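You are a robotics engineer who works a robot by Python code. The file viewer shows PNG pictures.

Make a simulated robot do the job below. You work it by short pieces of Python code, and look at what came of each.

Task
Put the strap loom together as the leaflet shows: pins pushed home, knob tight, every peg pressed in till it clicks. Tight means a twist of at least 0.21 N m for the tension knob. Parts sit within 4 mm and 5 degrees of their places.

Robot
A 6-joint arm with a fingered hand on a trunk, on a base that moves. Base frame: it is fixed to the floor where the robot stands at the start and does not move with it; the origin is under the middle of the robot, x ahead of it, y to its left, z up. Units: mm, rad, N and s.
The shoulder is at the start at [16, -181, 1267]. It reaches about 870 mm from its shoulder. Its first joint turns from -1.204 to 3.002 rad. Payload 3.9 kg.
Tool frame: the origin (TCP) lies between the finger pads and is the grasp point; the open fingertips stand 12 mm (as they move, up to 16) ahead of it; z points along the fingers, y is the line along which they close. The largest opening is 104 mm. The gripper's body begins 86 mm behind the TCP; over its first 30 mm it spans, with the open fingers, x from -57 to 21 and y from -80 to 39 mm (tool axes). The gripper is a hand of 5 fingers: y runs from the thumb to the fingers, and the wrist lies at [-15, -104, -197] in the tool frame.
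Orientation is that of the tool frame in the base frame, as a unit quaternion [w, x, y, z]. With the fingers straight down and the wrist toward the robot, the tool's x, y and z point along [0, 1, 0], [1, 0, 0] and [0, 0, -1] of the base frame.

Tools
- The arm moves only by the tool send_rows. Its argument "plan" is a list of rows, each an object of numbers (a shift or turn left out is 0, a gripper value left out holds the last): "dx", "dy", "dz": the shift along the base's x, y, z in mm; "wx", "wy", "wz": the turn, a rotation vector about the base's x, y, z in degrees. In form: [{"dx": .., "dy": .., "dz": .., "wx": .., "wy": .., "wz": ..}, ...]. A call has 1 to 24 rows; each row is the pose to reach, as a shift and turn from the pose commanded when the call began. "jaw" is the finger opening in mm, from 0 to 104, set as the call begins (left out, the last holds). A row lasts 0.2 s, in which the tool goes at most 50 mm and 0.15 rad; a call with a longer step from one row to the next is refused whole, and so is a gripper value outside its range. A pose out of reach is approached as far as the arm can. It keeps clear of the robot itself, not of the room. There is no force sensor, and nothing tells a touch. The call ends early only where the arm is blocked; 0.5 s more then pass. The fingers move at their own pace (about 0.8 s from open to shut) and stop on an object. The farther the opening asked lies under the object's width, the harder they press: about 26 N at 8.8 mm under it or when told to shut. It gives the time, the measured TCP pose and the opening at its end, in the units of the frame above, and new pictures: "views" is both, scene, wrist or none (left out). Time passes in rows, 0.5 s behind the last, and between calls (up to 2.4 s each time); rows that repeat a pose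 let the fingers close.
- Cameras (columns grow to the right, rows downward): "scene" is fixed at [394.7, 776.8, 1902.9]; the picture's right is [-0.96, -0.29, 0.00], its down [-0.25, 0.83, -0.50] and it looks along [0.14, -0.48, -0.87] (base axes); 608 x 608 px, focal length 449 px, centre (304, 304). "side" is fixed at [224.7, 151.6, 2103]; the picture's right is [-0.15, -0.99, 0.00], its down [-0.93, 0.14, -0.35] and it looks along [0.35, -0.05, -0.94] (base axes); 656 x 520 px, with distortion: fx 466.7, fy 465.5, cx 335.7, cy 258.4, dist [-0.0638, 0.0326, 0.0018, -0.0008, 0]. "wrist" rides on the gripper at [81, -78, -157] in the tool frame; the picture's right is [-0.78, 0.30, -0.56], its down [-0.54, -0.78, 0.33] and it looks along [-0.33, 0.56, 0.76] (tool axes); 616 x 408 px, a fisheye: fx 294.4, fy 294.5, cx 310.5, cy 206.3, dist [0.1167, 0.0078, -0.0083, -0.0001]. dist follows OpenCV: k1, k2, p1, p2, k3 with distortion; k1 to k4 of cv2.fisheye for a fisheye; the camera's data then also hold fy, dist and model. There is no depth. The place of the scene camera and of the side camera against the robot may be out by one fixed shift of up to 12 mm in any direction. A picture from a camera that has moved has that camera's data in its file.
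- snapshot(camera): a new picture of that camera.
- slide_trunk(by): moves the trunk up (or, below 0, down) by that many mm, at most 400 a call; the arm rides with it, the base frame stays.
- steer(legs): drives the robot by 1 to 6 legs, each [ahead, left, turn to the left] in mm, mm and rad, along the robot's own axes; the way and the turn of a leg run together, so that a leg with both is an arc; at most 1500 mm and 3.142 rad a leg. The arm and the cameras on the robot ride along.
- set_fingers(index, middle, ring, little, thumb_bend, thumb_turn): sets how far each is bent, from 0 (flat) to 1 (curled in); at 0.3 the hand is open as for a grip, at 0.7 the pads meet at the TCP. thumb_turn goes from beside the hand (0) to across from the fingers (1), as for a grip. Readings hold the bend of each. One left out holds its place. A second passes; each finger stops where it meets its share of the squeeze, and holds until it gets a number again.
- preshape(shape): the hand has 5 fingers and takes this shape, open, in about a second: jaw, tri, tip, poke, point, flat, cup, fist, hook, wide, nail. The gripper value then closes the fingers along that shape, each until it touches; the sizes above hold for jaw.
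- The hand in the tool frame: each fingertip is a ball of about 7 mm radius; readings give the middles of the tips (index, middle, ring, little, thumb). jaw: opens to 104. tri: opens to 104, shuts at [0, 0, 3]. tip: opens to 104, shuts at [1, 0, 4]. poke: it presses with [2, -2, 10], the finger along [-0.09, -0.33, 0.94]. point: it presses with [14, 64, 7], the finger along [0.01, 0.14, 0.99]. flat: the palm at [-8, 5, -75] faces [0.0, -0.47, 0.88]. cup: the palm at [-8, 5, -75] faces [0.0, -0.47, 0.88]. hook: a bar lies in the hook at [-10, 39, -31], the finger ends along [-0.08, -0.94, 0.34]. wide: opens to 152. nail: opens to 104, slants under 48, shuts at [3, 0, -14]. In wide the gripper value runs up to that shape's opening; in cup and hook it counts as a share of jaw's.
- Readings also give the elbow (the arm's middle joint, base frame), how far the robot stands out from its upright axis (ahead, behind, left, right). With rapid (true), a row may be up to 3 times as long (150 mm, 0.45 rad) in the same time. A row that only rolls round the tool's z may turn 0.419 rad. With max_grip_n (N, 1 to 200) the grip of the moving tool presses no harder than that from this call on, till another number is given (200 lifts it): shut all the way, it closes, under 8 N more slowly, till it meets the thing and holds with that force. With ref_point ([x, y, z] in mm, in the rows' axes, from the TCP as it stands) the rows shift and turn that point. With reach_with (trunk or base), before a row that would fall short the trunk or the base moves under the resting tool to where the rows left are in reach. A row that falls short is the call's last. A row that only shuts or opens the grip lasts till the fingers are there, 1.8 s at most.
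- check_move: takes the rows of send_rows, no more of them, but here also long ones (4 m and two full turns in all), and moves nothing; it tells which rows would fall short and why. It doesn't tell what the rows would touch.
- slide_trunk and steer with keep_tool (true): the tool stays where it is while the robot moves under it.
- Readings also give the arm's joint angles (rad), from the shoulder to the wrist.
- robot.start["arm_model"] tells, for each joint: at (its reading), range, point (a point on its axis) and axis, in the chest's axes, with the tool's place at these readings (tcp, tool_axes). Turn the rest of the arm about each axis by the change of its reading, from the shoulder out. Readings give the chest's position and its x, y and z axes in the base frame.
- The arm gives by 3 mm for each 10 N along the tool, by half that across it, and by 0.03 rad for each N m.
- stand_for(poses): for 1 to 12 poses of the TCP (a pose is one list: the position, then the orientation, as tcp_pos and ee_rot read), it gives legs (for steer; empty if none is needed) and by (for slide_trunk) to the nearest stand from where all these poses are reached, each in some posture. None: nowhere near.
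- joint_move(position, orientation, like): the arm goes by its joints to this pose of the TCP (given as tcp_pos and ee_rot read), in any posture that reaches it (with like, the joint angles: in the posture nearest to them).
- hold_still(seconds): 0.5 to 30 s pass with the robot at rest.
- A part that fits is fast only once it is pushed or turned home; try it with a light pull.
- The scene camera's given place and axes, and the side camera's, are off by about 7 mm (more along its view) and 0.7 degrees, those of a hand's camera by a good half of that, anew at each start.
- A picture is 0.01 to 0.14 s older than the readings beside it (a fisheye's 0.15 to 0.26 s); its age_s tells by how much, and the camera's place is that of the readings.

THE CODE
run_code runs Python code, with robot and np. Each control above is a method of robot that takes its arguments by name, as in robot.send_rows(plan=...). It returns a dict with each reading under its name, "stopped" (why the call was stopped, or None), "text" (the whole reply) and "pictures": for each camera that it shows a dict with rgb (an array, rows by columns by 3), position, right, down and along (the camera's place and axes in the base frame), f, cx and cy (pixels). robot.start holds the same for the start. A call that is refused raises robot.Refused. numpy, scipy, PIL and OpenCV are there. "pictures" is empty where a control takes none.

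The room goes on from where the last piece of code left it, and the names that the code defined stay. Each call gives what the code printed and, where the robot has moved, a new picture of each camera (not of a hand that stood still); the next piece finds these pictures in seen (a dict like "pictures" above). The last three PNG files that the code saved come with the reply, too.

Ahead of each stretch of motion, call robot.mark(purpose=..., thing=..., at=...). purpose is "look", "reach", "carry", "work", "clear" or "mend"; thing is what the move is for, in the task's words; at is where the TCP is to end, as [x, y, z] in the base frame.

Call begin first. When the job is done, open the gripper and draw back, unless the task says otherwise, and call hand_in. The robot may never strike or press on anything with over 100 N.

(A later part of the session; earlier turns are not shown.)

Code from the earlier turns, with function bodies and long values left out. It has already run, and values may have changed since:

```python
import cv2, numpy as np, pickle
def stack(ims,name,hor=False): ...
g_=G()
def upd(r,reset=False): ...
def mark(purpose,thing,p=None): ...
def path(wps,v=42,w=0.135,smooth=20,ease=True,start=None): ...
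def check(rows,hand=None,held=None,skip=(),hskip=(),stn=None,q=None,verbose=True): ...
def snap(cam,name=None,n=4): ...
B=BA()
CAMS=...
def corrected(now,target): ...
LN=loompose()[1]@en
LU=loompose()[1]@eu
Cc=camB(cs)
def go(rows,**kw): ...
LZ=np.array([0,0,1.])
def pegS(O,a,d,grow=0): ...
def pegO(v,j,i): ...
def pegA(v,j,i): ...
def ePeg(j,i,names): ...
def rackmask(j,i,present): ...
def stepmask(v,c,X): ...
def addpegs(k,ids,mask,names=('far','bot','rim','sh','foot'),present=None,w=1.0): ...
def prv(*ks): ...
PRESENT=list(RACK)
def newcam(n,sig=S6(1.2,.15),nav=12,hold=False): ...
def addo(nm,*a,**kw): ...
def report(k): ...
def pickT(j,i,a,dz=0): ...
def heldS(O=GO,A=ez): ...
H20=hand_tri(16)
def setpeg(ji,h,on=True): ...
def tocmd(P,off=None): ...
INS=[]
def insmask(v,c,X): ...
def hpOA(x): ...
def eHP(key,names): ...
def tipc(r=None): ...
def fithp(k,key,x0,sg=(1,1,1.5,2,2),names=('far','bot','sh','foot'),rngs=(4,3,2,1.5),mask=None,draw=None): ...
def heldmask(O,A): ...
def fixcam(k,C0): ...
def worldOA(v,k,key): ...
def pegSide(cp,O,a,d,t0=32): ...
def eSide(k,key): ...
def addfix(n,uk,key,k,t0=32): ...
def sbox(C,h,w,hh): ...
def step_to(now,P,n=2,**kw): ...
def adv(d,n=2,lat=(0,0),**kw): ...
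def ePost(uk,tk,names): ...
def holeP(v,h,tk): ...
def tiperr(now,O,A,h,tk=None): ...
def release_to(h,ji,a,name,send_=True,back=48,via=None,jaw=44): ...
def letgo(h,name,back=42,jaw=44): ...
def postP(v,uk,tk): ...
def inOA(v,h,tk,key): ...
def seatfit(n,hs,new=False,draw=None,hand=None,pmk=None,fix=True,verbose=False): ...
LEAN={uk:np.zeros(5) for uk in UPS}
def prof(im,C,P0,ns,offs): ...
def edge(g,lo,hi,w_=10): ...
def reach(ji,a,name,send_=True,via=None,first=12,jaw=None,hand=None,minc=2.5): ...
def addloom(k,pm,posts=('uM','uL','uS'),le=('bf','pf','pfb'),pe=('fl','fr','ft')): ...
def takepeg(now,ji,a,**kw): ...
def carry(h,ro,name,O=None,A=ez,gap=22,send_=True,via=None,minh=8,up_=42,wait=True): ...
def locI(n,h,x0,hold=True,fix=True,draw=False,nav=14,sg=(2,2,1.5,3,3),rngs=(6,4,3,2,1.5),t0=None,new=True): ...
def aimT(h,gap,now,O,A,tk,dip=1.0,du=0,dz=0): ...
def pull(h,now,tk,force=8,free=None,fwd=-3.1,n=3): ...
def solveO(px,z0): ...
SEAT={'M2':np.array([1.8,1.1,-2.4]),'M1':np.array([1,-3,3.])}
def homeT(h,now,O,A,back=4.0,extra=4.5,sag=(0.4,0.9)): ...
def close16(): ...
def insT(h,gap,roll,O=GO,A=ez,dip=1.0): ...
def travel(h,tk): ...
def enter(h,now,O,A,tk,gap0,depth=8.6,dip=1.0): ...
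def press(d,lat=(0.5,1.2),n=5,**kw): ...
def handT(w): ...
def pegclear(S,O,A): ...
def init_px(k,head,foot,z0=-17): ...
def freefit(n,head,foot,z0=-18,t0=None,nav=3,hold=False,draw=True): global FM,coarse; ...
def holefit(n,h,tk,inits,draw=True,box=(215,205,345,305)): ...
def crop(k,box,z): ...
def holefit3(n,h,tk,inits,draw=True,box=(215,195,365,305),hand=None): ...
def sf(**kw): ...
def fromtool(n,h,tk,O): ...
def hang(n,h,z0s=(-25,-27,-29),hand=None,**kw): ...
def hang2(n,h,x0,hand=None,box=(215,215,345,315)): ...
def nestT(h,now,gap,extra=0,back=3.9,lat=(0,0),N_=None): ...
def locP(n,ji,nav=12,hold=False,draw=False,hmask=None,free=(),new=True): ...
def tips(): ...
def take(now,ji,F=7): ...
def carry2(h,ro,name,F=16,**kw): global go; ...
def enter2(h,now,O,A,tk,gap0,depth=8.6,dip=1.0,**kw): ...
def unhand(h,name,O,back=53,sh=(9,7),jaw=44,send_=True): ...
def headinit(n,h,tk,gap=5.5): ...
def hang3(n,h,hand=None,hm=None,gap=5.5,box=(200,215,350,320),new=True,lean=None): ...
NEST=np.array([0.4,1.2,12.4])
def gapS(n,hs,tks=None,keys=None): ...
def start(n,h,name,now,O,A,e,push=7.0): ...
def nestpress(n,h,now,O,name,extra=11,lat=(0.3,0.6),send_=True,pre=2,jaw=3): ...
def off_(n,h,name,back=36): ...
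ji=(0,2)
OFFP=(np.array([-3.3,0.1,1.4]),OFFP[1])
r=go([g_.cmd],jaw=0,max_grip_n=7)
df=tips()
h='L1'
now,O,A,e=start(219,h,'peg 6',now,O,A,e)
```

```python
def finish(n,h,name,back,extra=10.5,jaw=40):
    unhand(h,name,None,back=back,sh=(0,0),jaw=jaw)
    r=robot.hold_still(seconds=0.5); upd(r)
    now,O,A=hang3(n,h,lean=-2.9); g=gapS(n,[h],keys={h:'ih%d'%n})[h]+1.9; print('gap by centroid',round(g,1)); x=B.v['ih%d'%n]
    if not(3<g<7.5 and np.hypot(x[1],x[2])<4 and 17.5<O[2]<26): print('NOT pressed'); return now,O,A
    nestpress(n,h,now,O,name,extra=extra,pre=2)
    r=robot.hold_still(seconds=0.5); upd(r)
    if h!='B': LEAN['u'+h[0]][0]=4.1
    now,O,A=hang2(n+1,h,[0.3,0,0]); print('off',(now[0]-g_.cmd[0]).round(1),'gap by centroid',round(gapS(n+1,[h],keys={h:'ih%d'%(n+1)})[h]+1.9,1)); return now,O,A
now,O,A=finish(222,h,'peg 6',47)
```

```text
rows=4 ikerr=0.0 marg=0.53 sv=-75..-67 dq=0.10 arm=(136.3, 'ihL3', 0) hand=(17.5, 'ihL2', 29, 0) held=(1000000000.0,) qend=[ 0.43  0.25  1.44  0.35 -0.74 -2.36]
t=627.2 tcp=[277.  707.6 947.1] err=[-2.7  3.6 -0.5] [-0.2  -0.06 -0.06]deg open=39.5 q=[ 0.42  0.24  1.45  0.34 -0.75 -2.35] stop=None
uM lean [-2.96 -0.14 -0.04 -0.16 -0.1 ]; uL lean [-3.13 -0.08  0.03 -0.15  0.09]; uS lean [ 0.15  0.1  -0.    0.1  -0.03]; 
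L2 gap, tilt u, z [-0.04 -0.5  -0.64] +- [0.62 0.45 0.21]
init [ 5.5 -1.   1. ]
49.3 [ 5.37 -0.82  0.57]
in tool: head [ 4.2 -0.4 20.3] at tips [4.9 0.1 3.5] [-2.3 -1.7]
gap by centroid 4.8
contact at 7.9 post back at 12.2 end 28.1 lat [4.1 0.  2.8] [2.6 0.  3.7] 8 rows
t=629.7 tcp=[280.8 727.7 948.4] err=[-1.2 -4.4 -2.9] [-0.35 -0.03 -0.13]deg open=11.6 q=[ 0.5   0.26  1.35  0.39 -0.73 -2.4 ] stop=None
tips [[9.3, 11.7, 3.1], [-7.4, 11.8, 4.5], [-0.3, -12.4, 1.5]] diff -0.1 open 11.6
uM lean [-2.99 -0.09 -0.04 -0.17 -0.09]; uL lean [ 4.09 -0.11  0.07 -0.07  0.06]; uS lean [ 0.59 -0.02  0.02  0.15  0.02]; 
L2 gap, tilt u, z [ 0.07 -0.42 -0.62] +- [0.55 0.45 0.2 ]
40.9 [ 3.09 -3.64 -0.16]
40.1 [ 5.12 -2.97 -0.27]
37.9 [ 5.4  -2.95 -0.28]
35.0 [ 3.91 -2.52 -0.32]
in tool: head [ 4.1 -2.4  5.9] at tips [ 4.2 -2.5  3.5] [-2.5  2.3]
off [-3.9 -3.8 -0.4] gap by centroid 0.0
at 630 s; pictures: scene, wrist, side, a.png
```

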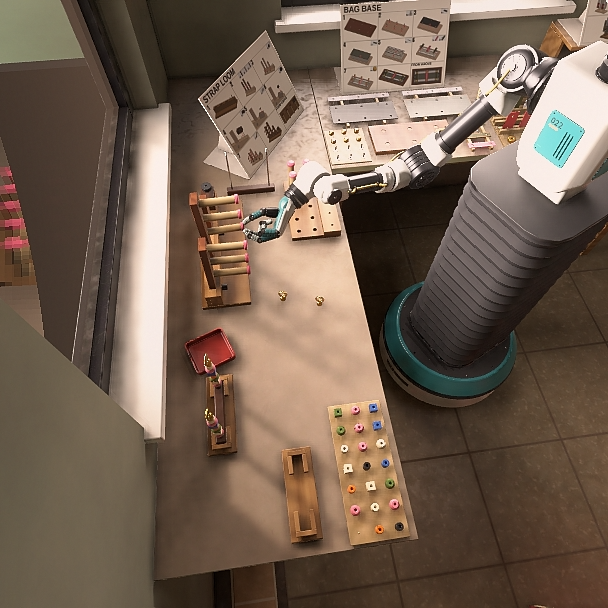

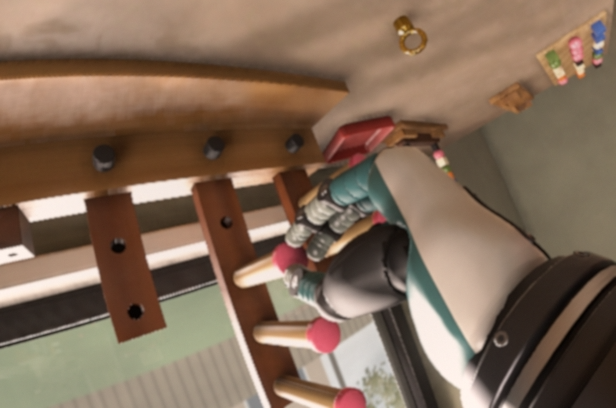

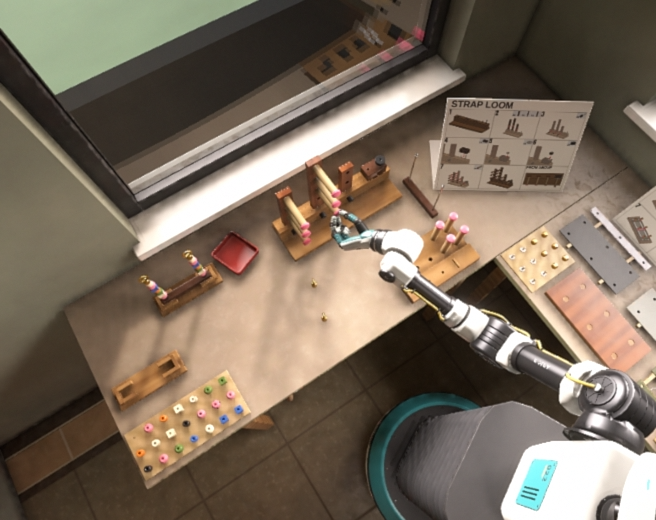

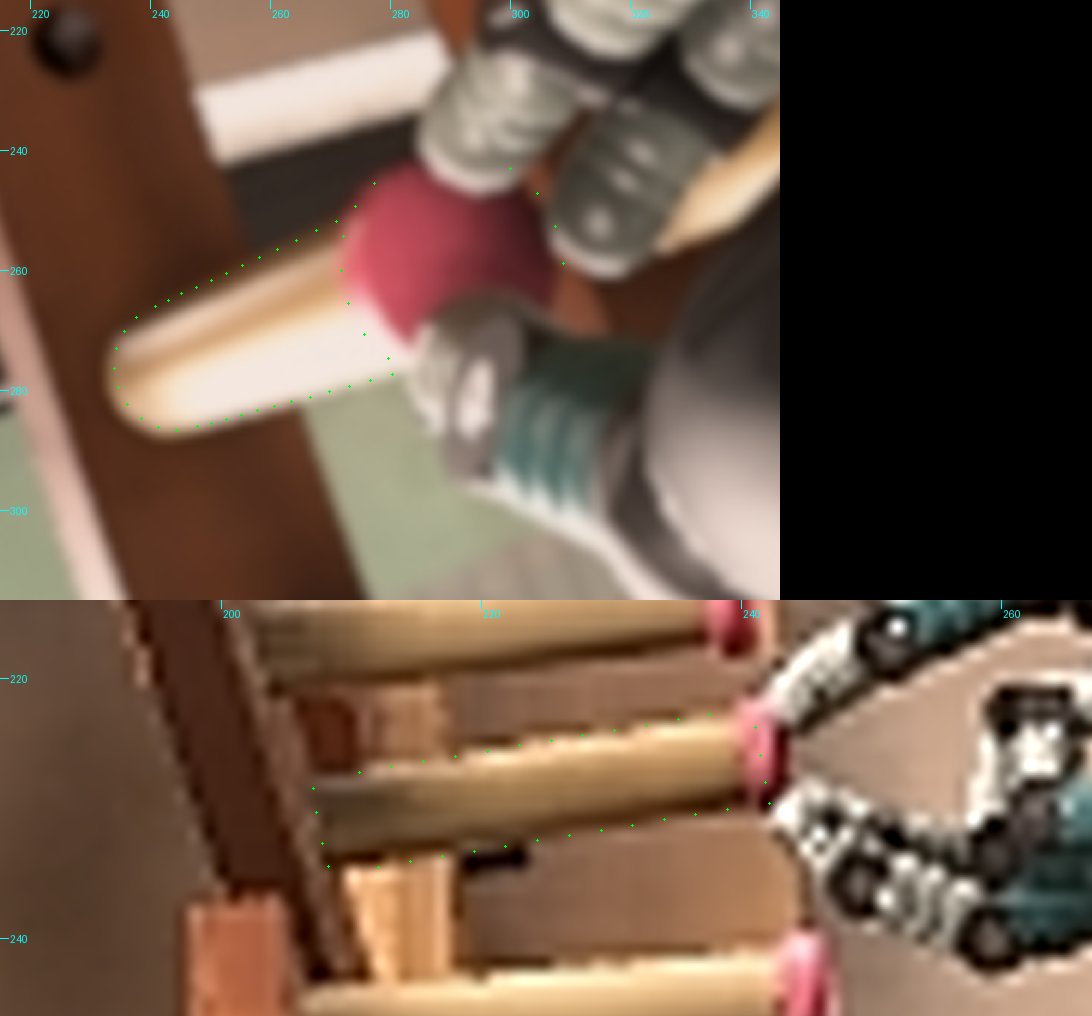

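```python
def tiltfit(n,h,gap=0.4,x0=None,hand=None):
    k='w%d'%n; key='ih%d'%n; tk='t%d%s'%(n,h[0]); x0=B.v[key] if x0 is None else x0
    B.par(key,[gap,x0[1],x0[2]],[0.15,15,15]); B.m[key][1:]=0
    B.solve([key],only=[k+'I','c%dI'%n,'s%dI'%n],rngs=(2,1.5,1.5),verbose=False)
    now=CAMS[k](B.v)['tcpc']; O,A=inOA(B.v,h,tk,key); print('tilt',B.v[key].round(2),'head in tool',(now[1].T@(O-now[0])).round(1)); return B.v[key]
x=tiltfit(223,h); stack([B.draw(['w223I'],(215,215,345,315),6),B.draw(['c223I'],sbox(Cc,h,42,16),13)],'a.png')
```

```text
tilt [ 0.4  -3.24 -0.25] head in tool [ 3.4 -1.7  8.2]
at 630 s; pictures: a.png
```

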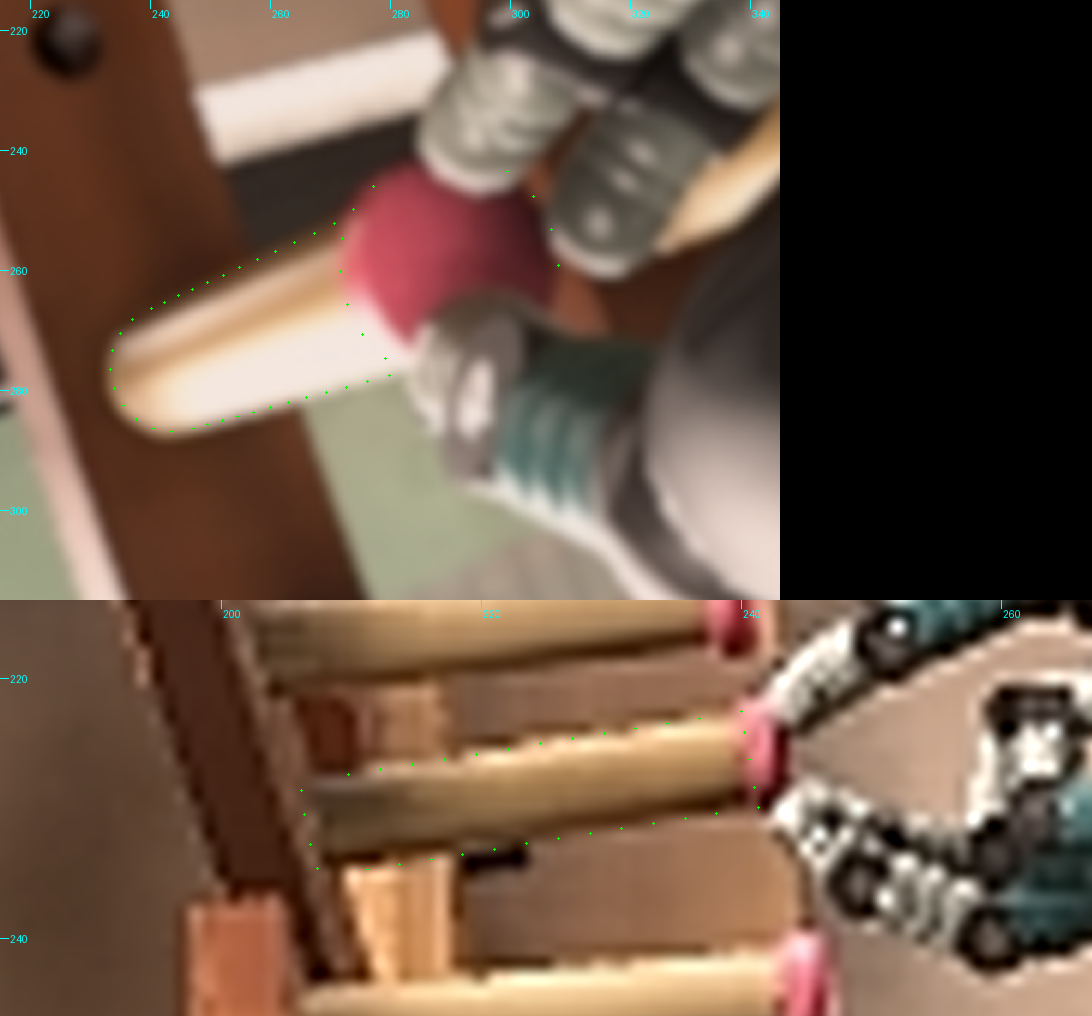

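```python
p,R=g_.cmd
mark('work','peg 6',p-LU*5.5+LN*2); go([(p-LU*2.8+LN*1.5,R),(p-LU*5.5+LN*2,R)])
now=off_(224,h,'peg 6',back=38); tips()
```

```text
t=630.9 tcp=[275.7 728.  949.7] err=[-0.8 -6.  -1.6] [-0.35 -0.03 -0.13]deg open=11.6 q=[ 0.51  0.25  1.33  0.37 -0.73 -2.4 ] stop=None
t=632.0 tcp=[277.  699.2 950.3] err=[ 0.2  3.2 -1. ] [-0.23 -0.2  -0.08]deg open=6.0 q=[ 0.4   0.24  1.5   0.32 -0.77 -2.33] stop=None
uM lean [-2.95 -0.16 -0.04 -0.12 -0.1 ]; uL lean [-3.13  0.02  0.03 -0.15  0.08]; uS lean [0.21 0.05 0.   0.14 0.07]; 
L1 gap, tilt u, z [ 0.25  1.08 -0.55] +- [0.65 0.47 0.23]
{'M2': 1.1, 'M1': -0.1, 'M0': -0.1, 'L3': 0.3, 'L2': 0.2, 'L1': 0.2}
tips [[7.8, 7.7, 3.2], [-9.5, 8.1, 3.4], [-0.2, -7.1, 1.3]] diff -0.4 open 6.0
at 632 s; pictures: scene, wrist, side
```

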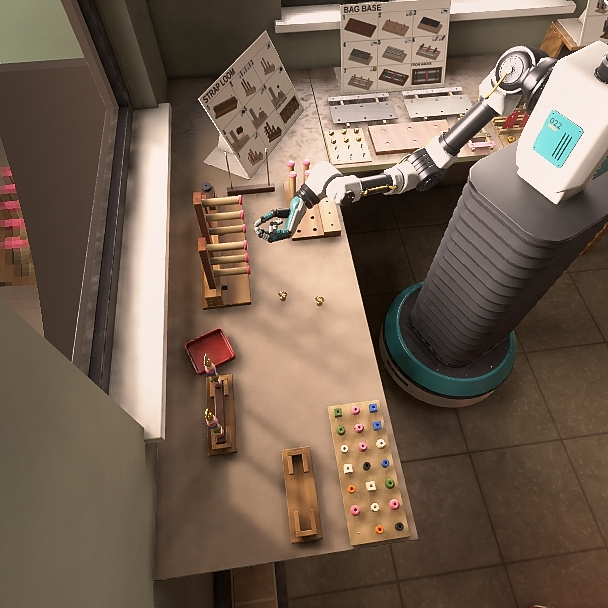

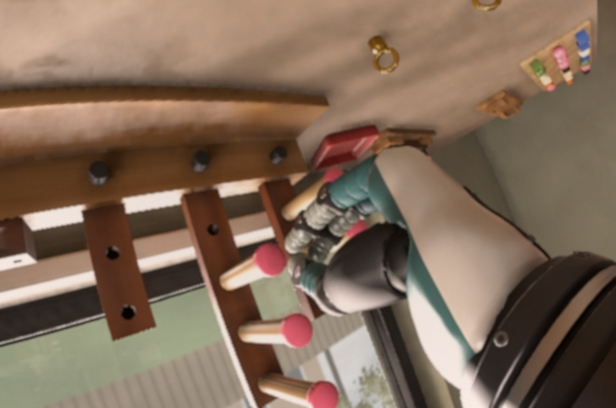

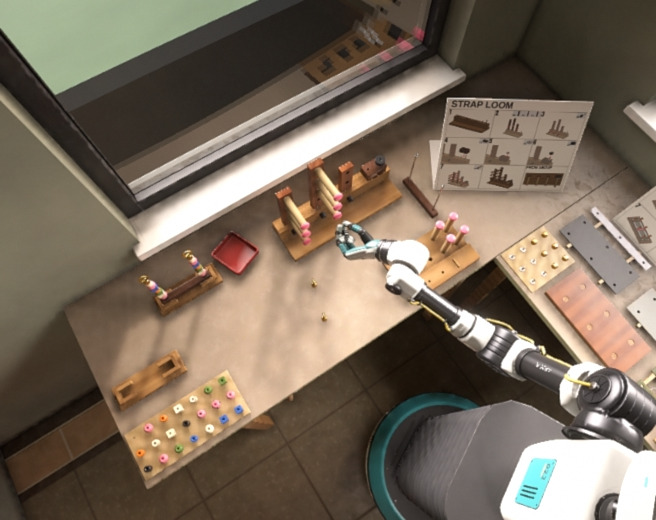

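```python
SEAT['L1']=np.array([0.2,1.0,-0.5])
p,R=g_.cmd; N0=now[0]+now[1]@NEST
B.v['tmp']=np.r_[3.9,LEAN['uM'][1:]]; B.v['tmpk']=np.array([1,0.8,-1.2]); Ob=inOA(B.v,'M2','tmp','tmpk')[0]
T=(p+(Ob-N0)-LN*15.5+LZ*0.8,R); print((T[0]-p).round(1))
rows=path([T],v=42); c=check([(p_+now[0]-p,R_) for p_,R_ in rows],H20)
assert c['hand'][0]>5
mark('reach','peg 1',T[0]); go(rows)
r=robot.hold_still(seconds=0.5); upd(r); tips()
INS.remove('M2'); now,O,A=hang2(225,'M2',[1,0.8,-1.2]); x=tiltfit(225,'M2',gap=1.0); INS.insert(0,'M2')
```

```text
[-98.   10.8  55.2]
rows=4 ikerr=0.0 marg=0.37 sv=-82..-80 dq=0.08 arm=(171.4, 'ihL3', 2) hand=(11.6, 'ihM2', 92, 3) held=(1000000000.0,) qend=[ 0.6   0.02  1.39  0.09 -0.86 -2.3 ]
t=633.5 tcp=[ 177.7  708.5 1005.5] err=[-1.1  1.7 -1. ] [-0.18 -0.14 -0.14]deg open=4.4 q=[ 0.6   0.02  1.4   0.08 -0.86 -2.3 ] stop=None
tips [[8.6, 7.9, 4.5], [-8.5, 8.6, 4.1], [-1.3, -8.7, 3.7]] diff -0.7 open 4.4
uM lean [-2.94 -0.13 -0.03 -0.19 -0.07]; uL lean [-3.06 -0.33  0.01 -0.04  0.29]; uS lean [ 0.14 -0.09  0.02 -0.11 -0.2 ]; 
L1 gap, tilt u, z [ 0.11 -0.5  -0.18] +- [0.69 0.49 0.26]
67.7 [ 1.76  0.24 -0.68]
67.6 [ 1.87  0.21 -0.68]
67.5 [ 1.83  0.22 -0.68]
67.5 [ 1.85  0.21 -0.69]
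in tool: head [ 4.   2.8 19.7] at tips [4.2 3.2 3.5] [-0.7 -1.5]
tilt [ 1.04  0.46 -0.67] head in tool [ 3.7  3.1 20.4]
at 634 s; pictures: scene, wrist, side, a.png
```

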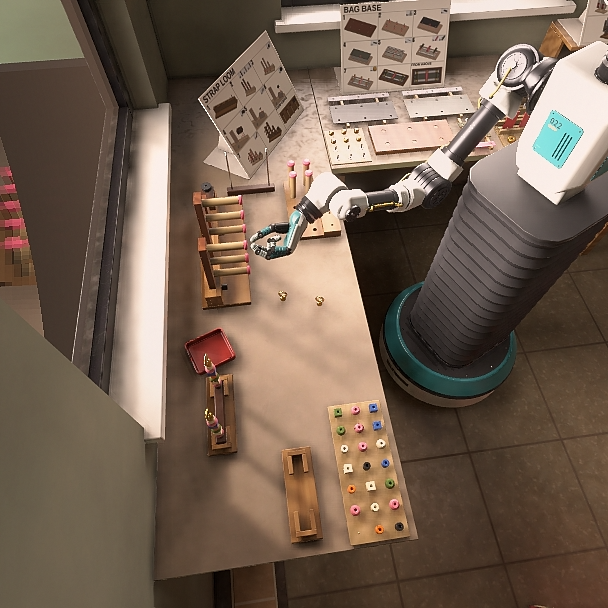

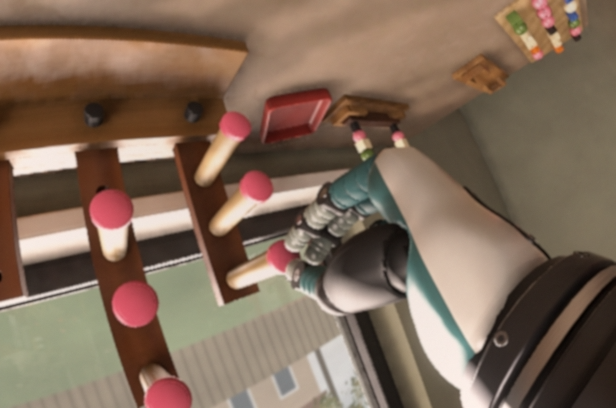

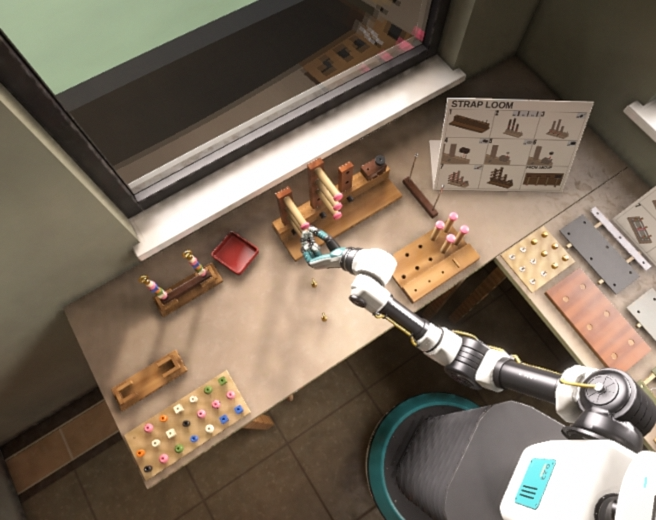

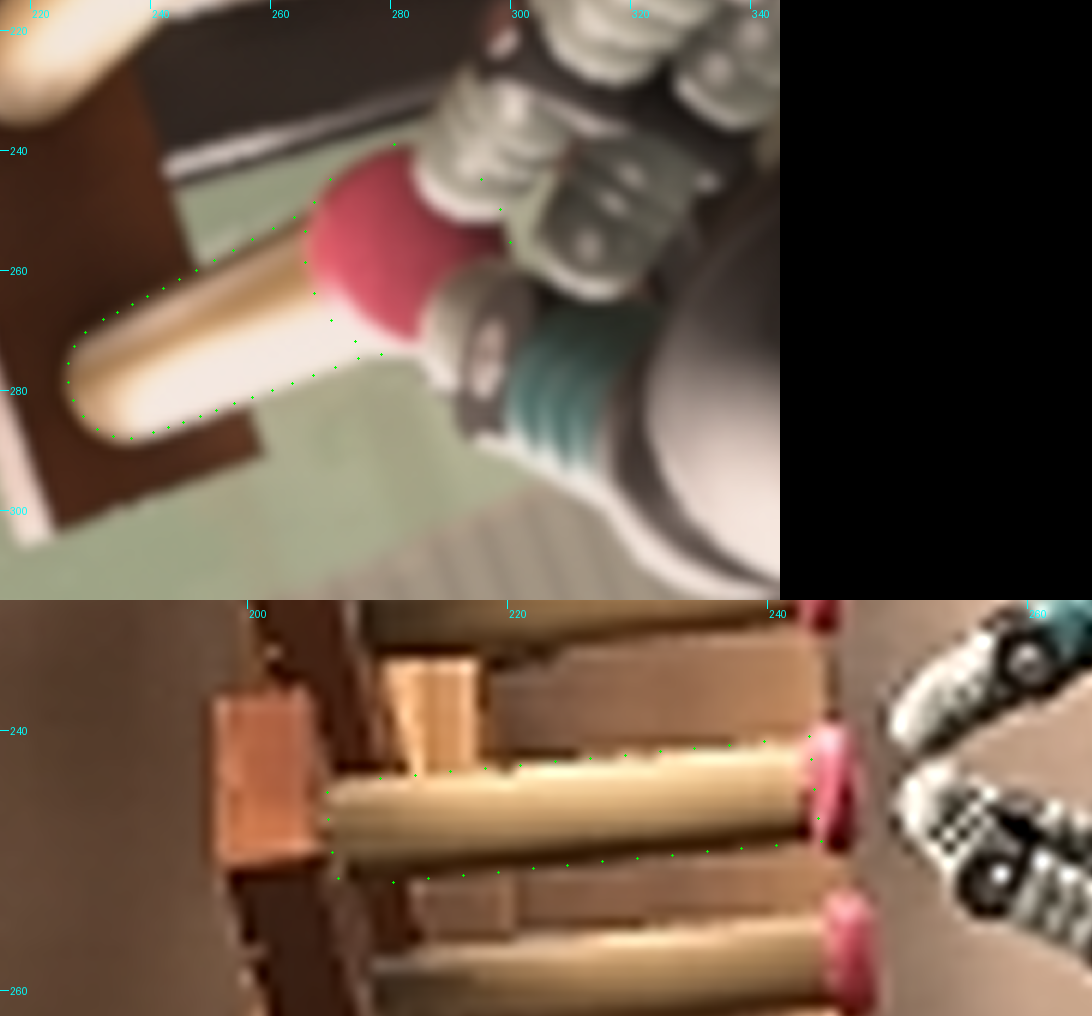

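```python
rows=nestpress(225,'M2',now,O,'peg 1',extra=10,pre=1,send_=False,lat=(0.3,0.3))
mark('work','peg 1',rows[-1][0]); go(rows); tips()
snap('scene','c226',n=10)
now=off_(227,'M2','peg 1',back=36)
```

```text
contact at 7.3 post back at 14.0 end 25.0 lat [1.3 0.  0.2] [ 2.1  0.  -1. ] 7 rows
t=635.8 tcp=[ 179.9  724.7 1003.2] err=[-0.8 -7.2 -2.3] [-0.42  0.07  0.1 ]deg open=3.8 q=[ 0.65  0.04  1.3   0.12 -0.83 -2.32] stop=None
tips [[8.0, 5.1, 2.5], [-8.7, 7.4, 3.4], [-1.3, -8.7, 3.7]] diff -2.3 open 3.8
t=636.8 tcp=[ 180.3  697.5 1004.6] err=[-0.7  1.6 -0.9] [-0.05 -0.09 -0.  ]deg open=4.7 q=[ 0.56  0.02  1.45  0.08 -0.88 -2.3 ] stop=None
uM lean [-2.96 -0.32 -0.03 -0.1  -0.07]; uL lean [-3.11 -0.17  0.01 -0.09  0.25]; uS lean [-0.06  0.1   0.02 -0.11 -0.18]; 
M2 gap, tilt u, z [ 0.3  -0.18  1.01] +- [0.61 0.48 0.22]
{'M2': 0.1, 'M1': -0.2, 'M0': -0.0, 'L3': 0.3, 'L2': 0.2, 'L1': 0.0}
at 637 s; pictures: scene, wrist, side
```

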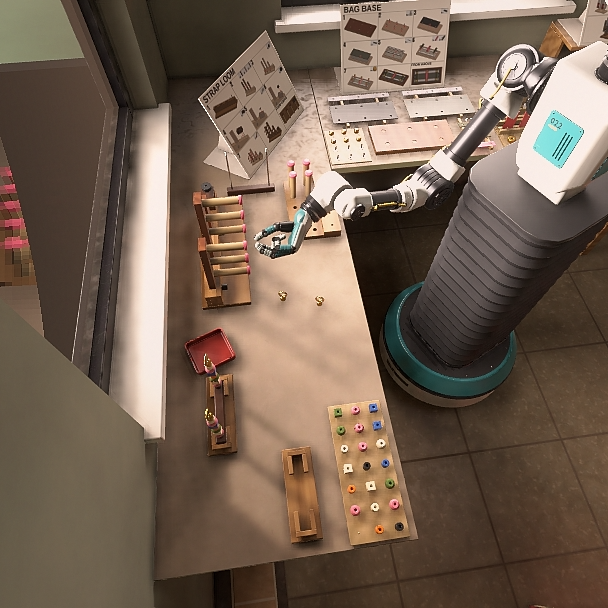

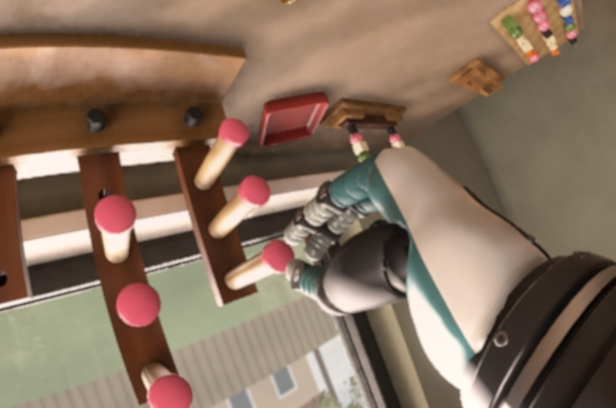

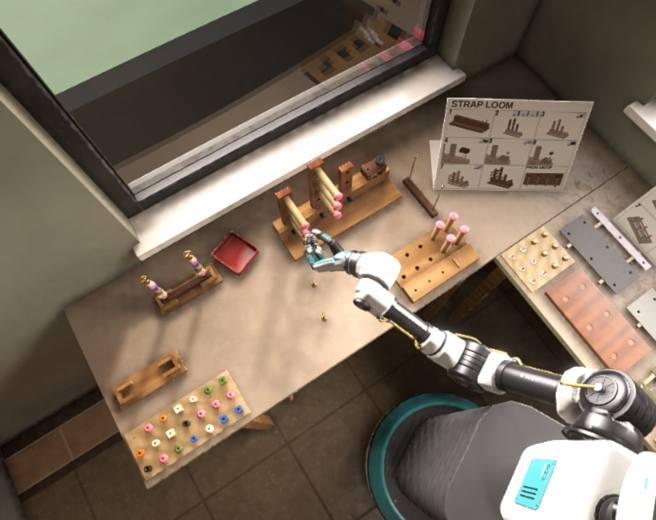

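```python
ji=(1,3)
for a in (130,140,150): reach(ji,a,'peg 7',send_=False,first=6)
```

```text
rows=19 ikerr=0.0 marg=0.32 sv=-94..-35 dq=0.18 arm=(132.5, 'pgh04', 18) hand=(11.6, 'pgh03', 30, 18) held=(1000000000.0,) qend=[ 0.03  1.05  1.52  1.27 -0.94 -0.36]
end [[-2.0, 1.0, 57.0], [-0.0, 0.0, 19.0], [0.0, 0.0, 6.0]]
rows=18 ikerr=0.0 marg=0.33 sv=-95..-41 dq=0.17 arm=(128.7, 'wire2', 17) hand=(11.4, 'pgh14', 30, 17) held=(1000000000.0,) qend=[ 0.12  1.03  1.43  1.39 -1.05 -0.63]
end [[-2.0, 1.0, 58.0], [-0.0, 0.0, 19.0], [0.0, 0.0, 6.0]]
rows=17 ikerr=0.0 marg=0.34 sv=-95..-45 dq=0.16 arm=(119.2, 'wire2', 16) hand=(5.8, 'pgh14', 30, 16) held=(1000000000.0,) qend=[ 0.24  0.99  1.32  1.45 -1.2  -0.88]
end [[-2.0, 1.0, 59.0], [-0.0, 0.0, 20.0], [0.0, 0.0, 6.0]]
at 637 s; pictures: none, as the robot has not moved
```

```python
OFFP=(np.array([-3.3,0.7,1.4]),OFFP[1])
rows=reach(ji,140,'peg 7',first=6,jaw=43)
c,now,names=locP(228,ji,hold=True,draw=False)
```

```text
rows=18 ikerr=0.0 marg=0.33 sv=-95..-41 dq=0.17 arm=(128.7, 'wire2', 17) hand=(11.4, 'pgh14', 30, 17) held=(1000000000.0,) qend=[ 0.12  1.03  1.43  1.39 -1.05 -0.63]
end [[-2.0, 1.0, 58.0], [-0.0, 0.0, 19.0], [0.0, 0.0, 6.0]]
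t=640.8 tcp=[525.4 574.1 877.3] err=[-0.6  1.6 -0.3] [-0.04  0.05  0.11]deg open=42.0 q=[ 0.11  1.04  1.44  1.4  -1.05 -0.63] stop=None
w228p13:30/0.16 w228p03:46/0.34 w228p14:24/0.30 w228p04:46/0.33 w228L:97/0.08 w228m:10/0.17 w228y:0/-1.00 w228l:33/0.10 w228x:16/0.08 w228s:37/0.17 w228z:32/0.24 w228O:36/0.31
w228 [522.2 573.3 878.9] -cmd [-3.77  0.79  1.34] [-0.07  0.05 -0.07] sd [0.05 0.08 0.15]
peg in tool [  0.11  -0.06 -17.06] [-0.16 -0.19] off [-3.77  0.79  1.34]
at 641 s; pictures: scene, wrist, side
```

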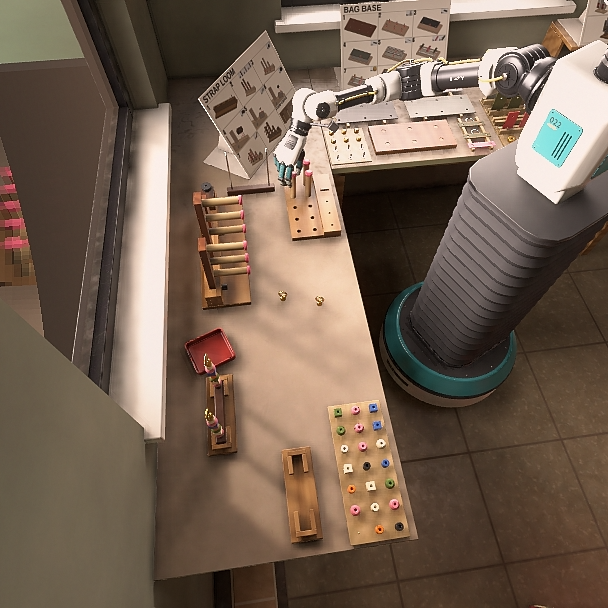

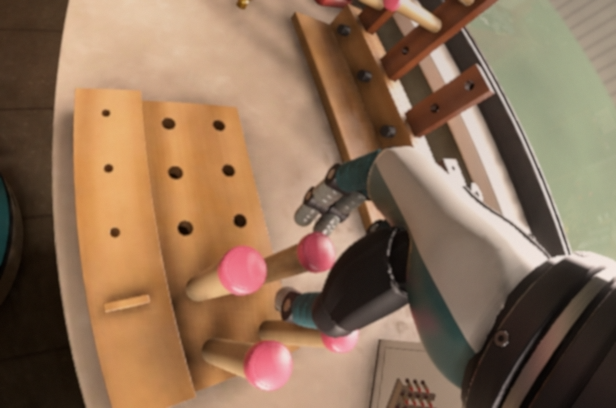

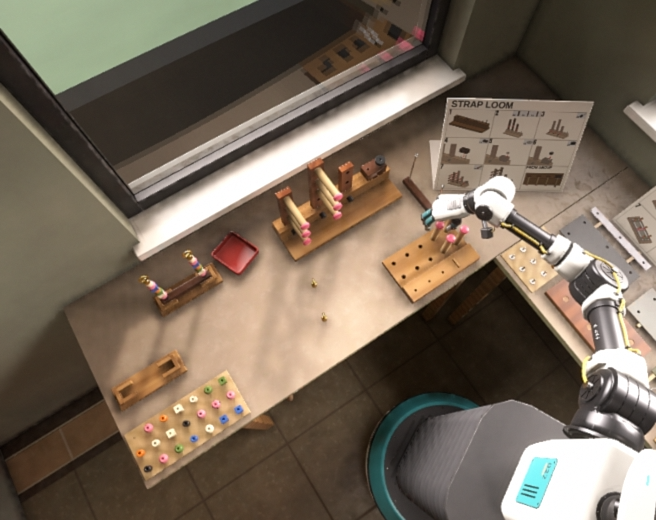

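```python
T=corrected(now,(pegO(B.v,*ji)-now[1]@np.array([1.0,0,-17.05]),now[1])); print((T[0]-g_.cmd[0]).round(1))
r=go([T]*5,jaw=0,max_grip_n=7); df=tips()
assert abs(df)<5 and 9.5<r['opening']<18
PRESENT.remove(ji); h='L0'
carry2(h,135,'peg 7',F=13,up_=46,wait=False,gap=21)
now,O,A,e=locI(229,h,np.r_[0,0,-17.5,0,0],draw=True); tips()
```

```text
[0.6 0.6 0. ]
t=643.9 tcp=[526.3 574.4 876.8] err=[-0.2  1.3 -0.8] [-0.04  0.05  0.11]deg open=13.0 q=[ 0.12  1.04  1.44  1.4  -1.05 -0.63] stop=None
tips [[9.1, 11.9, 4.6], [-7.8, 12.4, 4.1], [0.0, -15.4, 1.9]] diff -0.5 open 13.0
rows 18 marg 0.51 sv -48 arm (126.8, 'rack', 16) hand (23.5, 'pgh14', 91, 0) held (13.0, 'upL', 50)
t=648.0 tcp=[278.5 728.6 891.1] err=[-0.7  0.8 -1.7] [ 0.28 -0.24  0.07]deg open=11.2 q=[ 0.49  0.23  1.19  0.43 -0.56 -2.49] stop=None
[[8.0, 11.5, 4.0], [-9.8, 10.1, 2.9], [0.8, -14.2, 2.7]]
hand camera alone: tenon - hole u 2.05 z -0.51  shoulder gap 21.25  axis deg (u,z) [ 1.11 -1.55]
w229T:32/0.07 w229U:0/-1.00 w229H:31/0.12 s229H:18/1.42 c229H:17/0.15
in hand [  1.3   -0.88 -17.92   0.73  -0.98] lean [-3.39 -0.11 -0.01 -0.01 -0.12] off [-4.51  1.53  0.04] tips [[9.7, 11.4], [-7.8, 10.8], [0.8, -14.2]]
tenon - hole u 2.27 z -0.37  shoulder gap 21.41  axis deg (u,z) [ 1.08 -1.86]
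tips [[9.7, 11.4, 4.0], [-7.8, 10.8, 4.7], [0.8, -14.2, 2.7]] diff 0.6 open 10.8
at 649 s; pictures: scene, wrist, side, a.png
```

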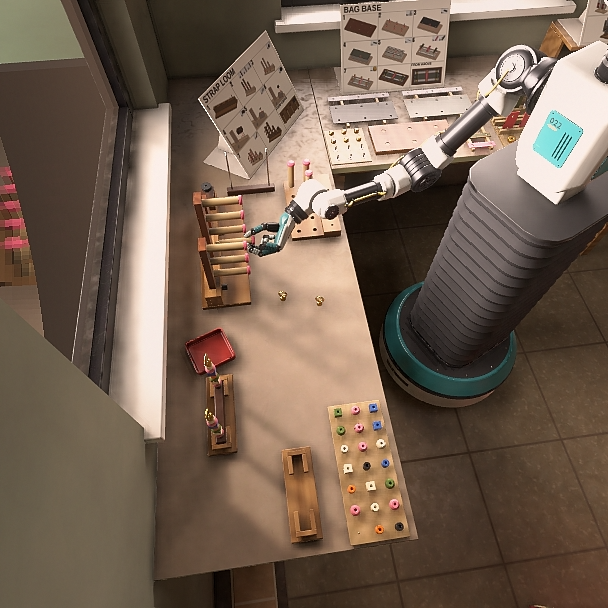

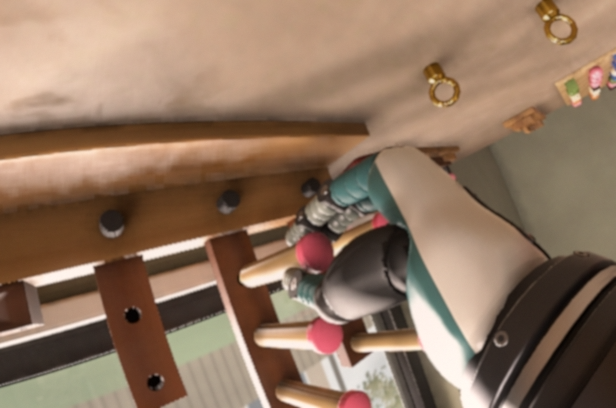

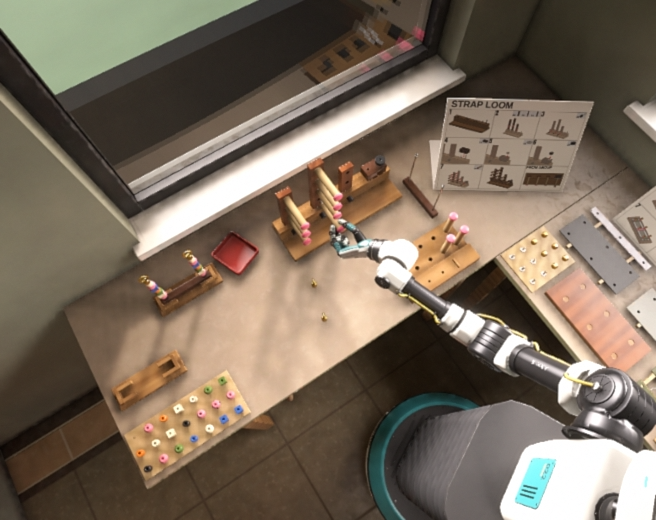

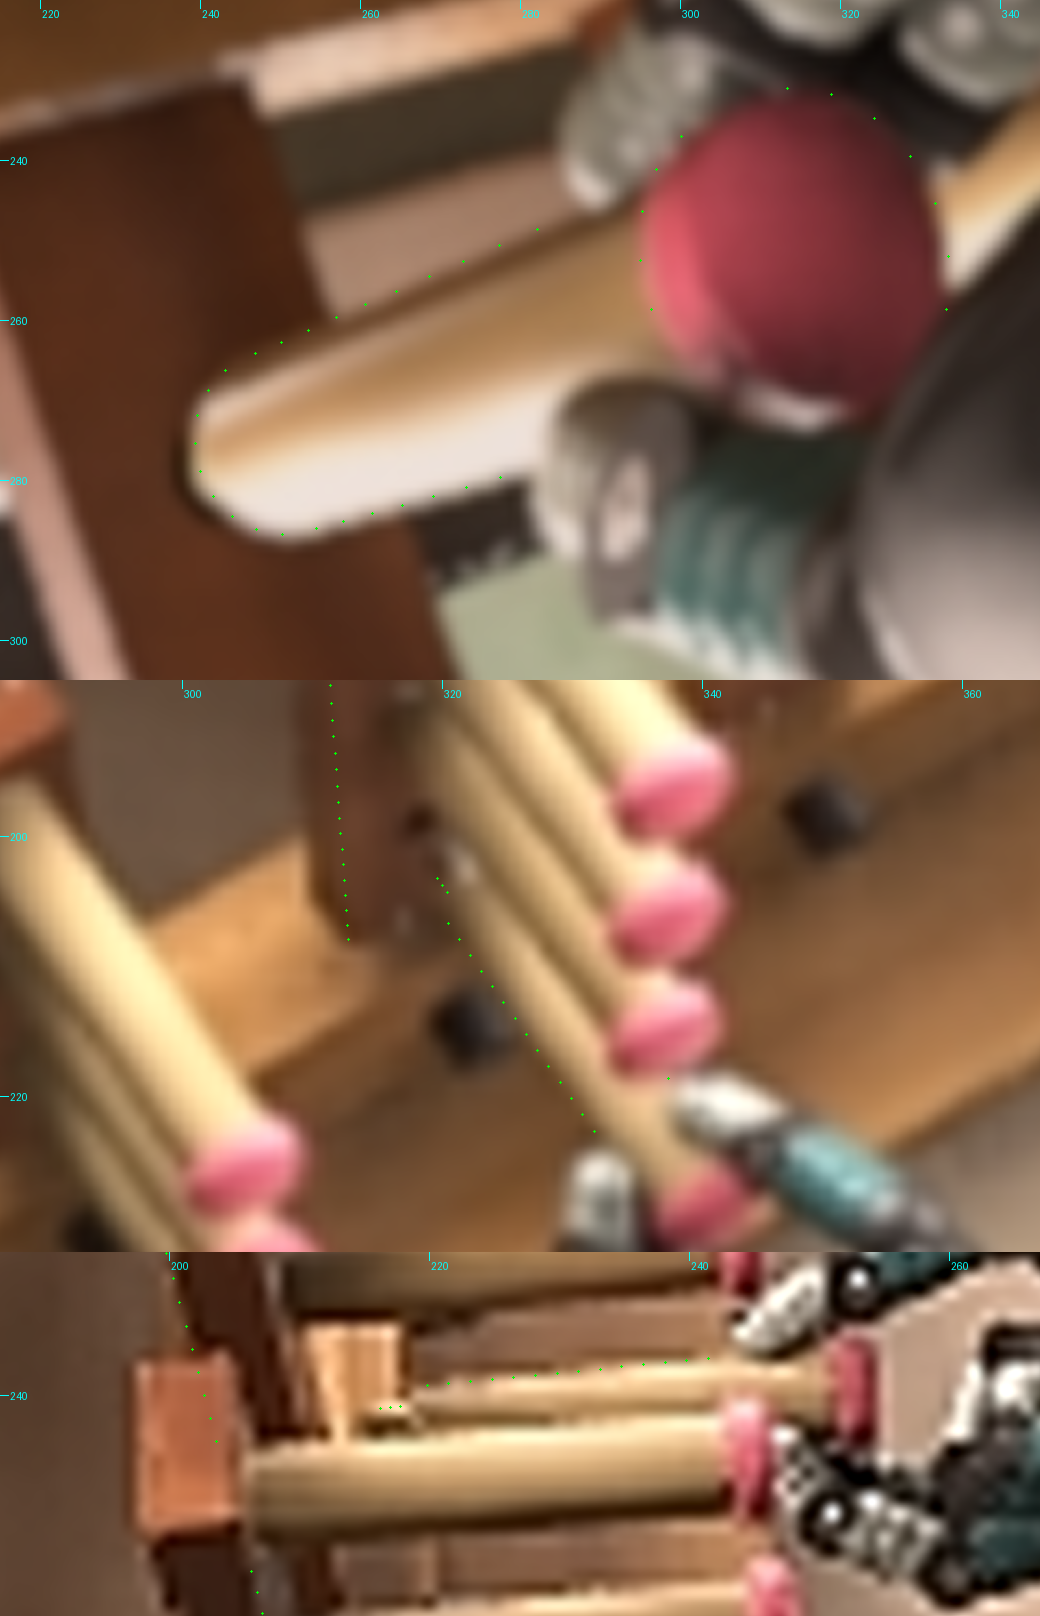

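```python
now,O,A,e=start(229,h,'peg 7',now,O,A,e)
```

```text
move [-0.5 15.4  0.7] [-0.1  0.   1.1] [15.4 12.3  9.2  6.1]
t=649.6 tcp=[277.6 742.9 892.1] err=[-0.9 -0.4 -1.4] [ 0.17 -0.03  0.05]deg open=10.8 q=[ 0.55  0.24  1.1   0.51 -0.56 -2.57] stop=None
tips [[9.7, 11.4, 4.0], [-7.8, 10.8, 4.7], [-0.5, -15.0, 2.8]] diff 0.6 open 10.8
hand camera alone: tenon - hole u -0.01 z 0.00  shoulder gap 9.30  axis deg (u,z) [0.11 0.22]
w230T:31/0.06 w230U:0/-1.00 w230H:30/0.14 s230H:12/1.59 c230H:14/0.14
in hand [  1.4   -0.69 -18.02   0.38  -1.37] lean [ 3.46 -0.15  0.   -0.03 -0.06] off [-4.34  0.19 -0.54] tips [[9.7, 11.4], [-7.8, 10.8], [-0.5, -15.0]]
tenon - hole u 0.25 z -0.07  shoulder gap 9.80  axis deg (u,z) [0.11 0.54]
tips [[9.7, 11.4, 4.0], [-7.8, 10.8, 4.7], [-0.5, -15.0, 2.8]] diff 0.6 open 10.8
t=651.0 tcp=[278.7 748.2 892.3] err=[-0.1 -2.6 -1.5] [-0.02 -0.1   0.25]deg open=10.9 q=[ 0.57  0.24  1.06  0.53 -0.55 -2.6 ] stop=None
tips [[7.8, 11.1, 4.9], [-7.8, 10.8, 4.7], [-0.5, -15.0, 2.8]] diff 0.3 open 10.9
hand camera alone: tenon - hole u -0.29 z -0.15  shoulder gap 4.53  axis deg (u,z) [-0.25  0.04]
w231T:31/0.06 w231U:0/-1.00 w231H:29/0.08 s231H:12/1.51 c231H:16/0.15
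in hand [  1.23  -0.87 -18.37   0.14  -1.06] lean [ 3.55 -0.01 -0.   -0.03 -0.03] off [-4.09 -2.25 -0.82] tips [[7.8, 11.1], [-7.8, 10.8], [-0.5, -15.0]]
tenon - hole u -0.02 z -0.23  shoulder gap 5.09  axis deg (u,z) [-0.3   0.26]
at 652 s; pictures: scene, wrist, side, a.png
```

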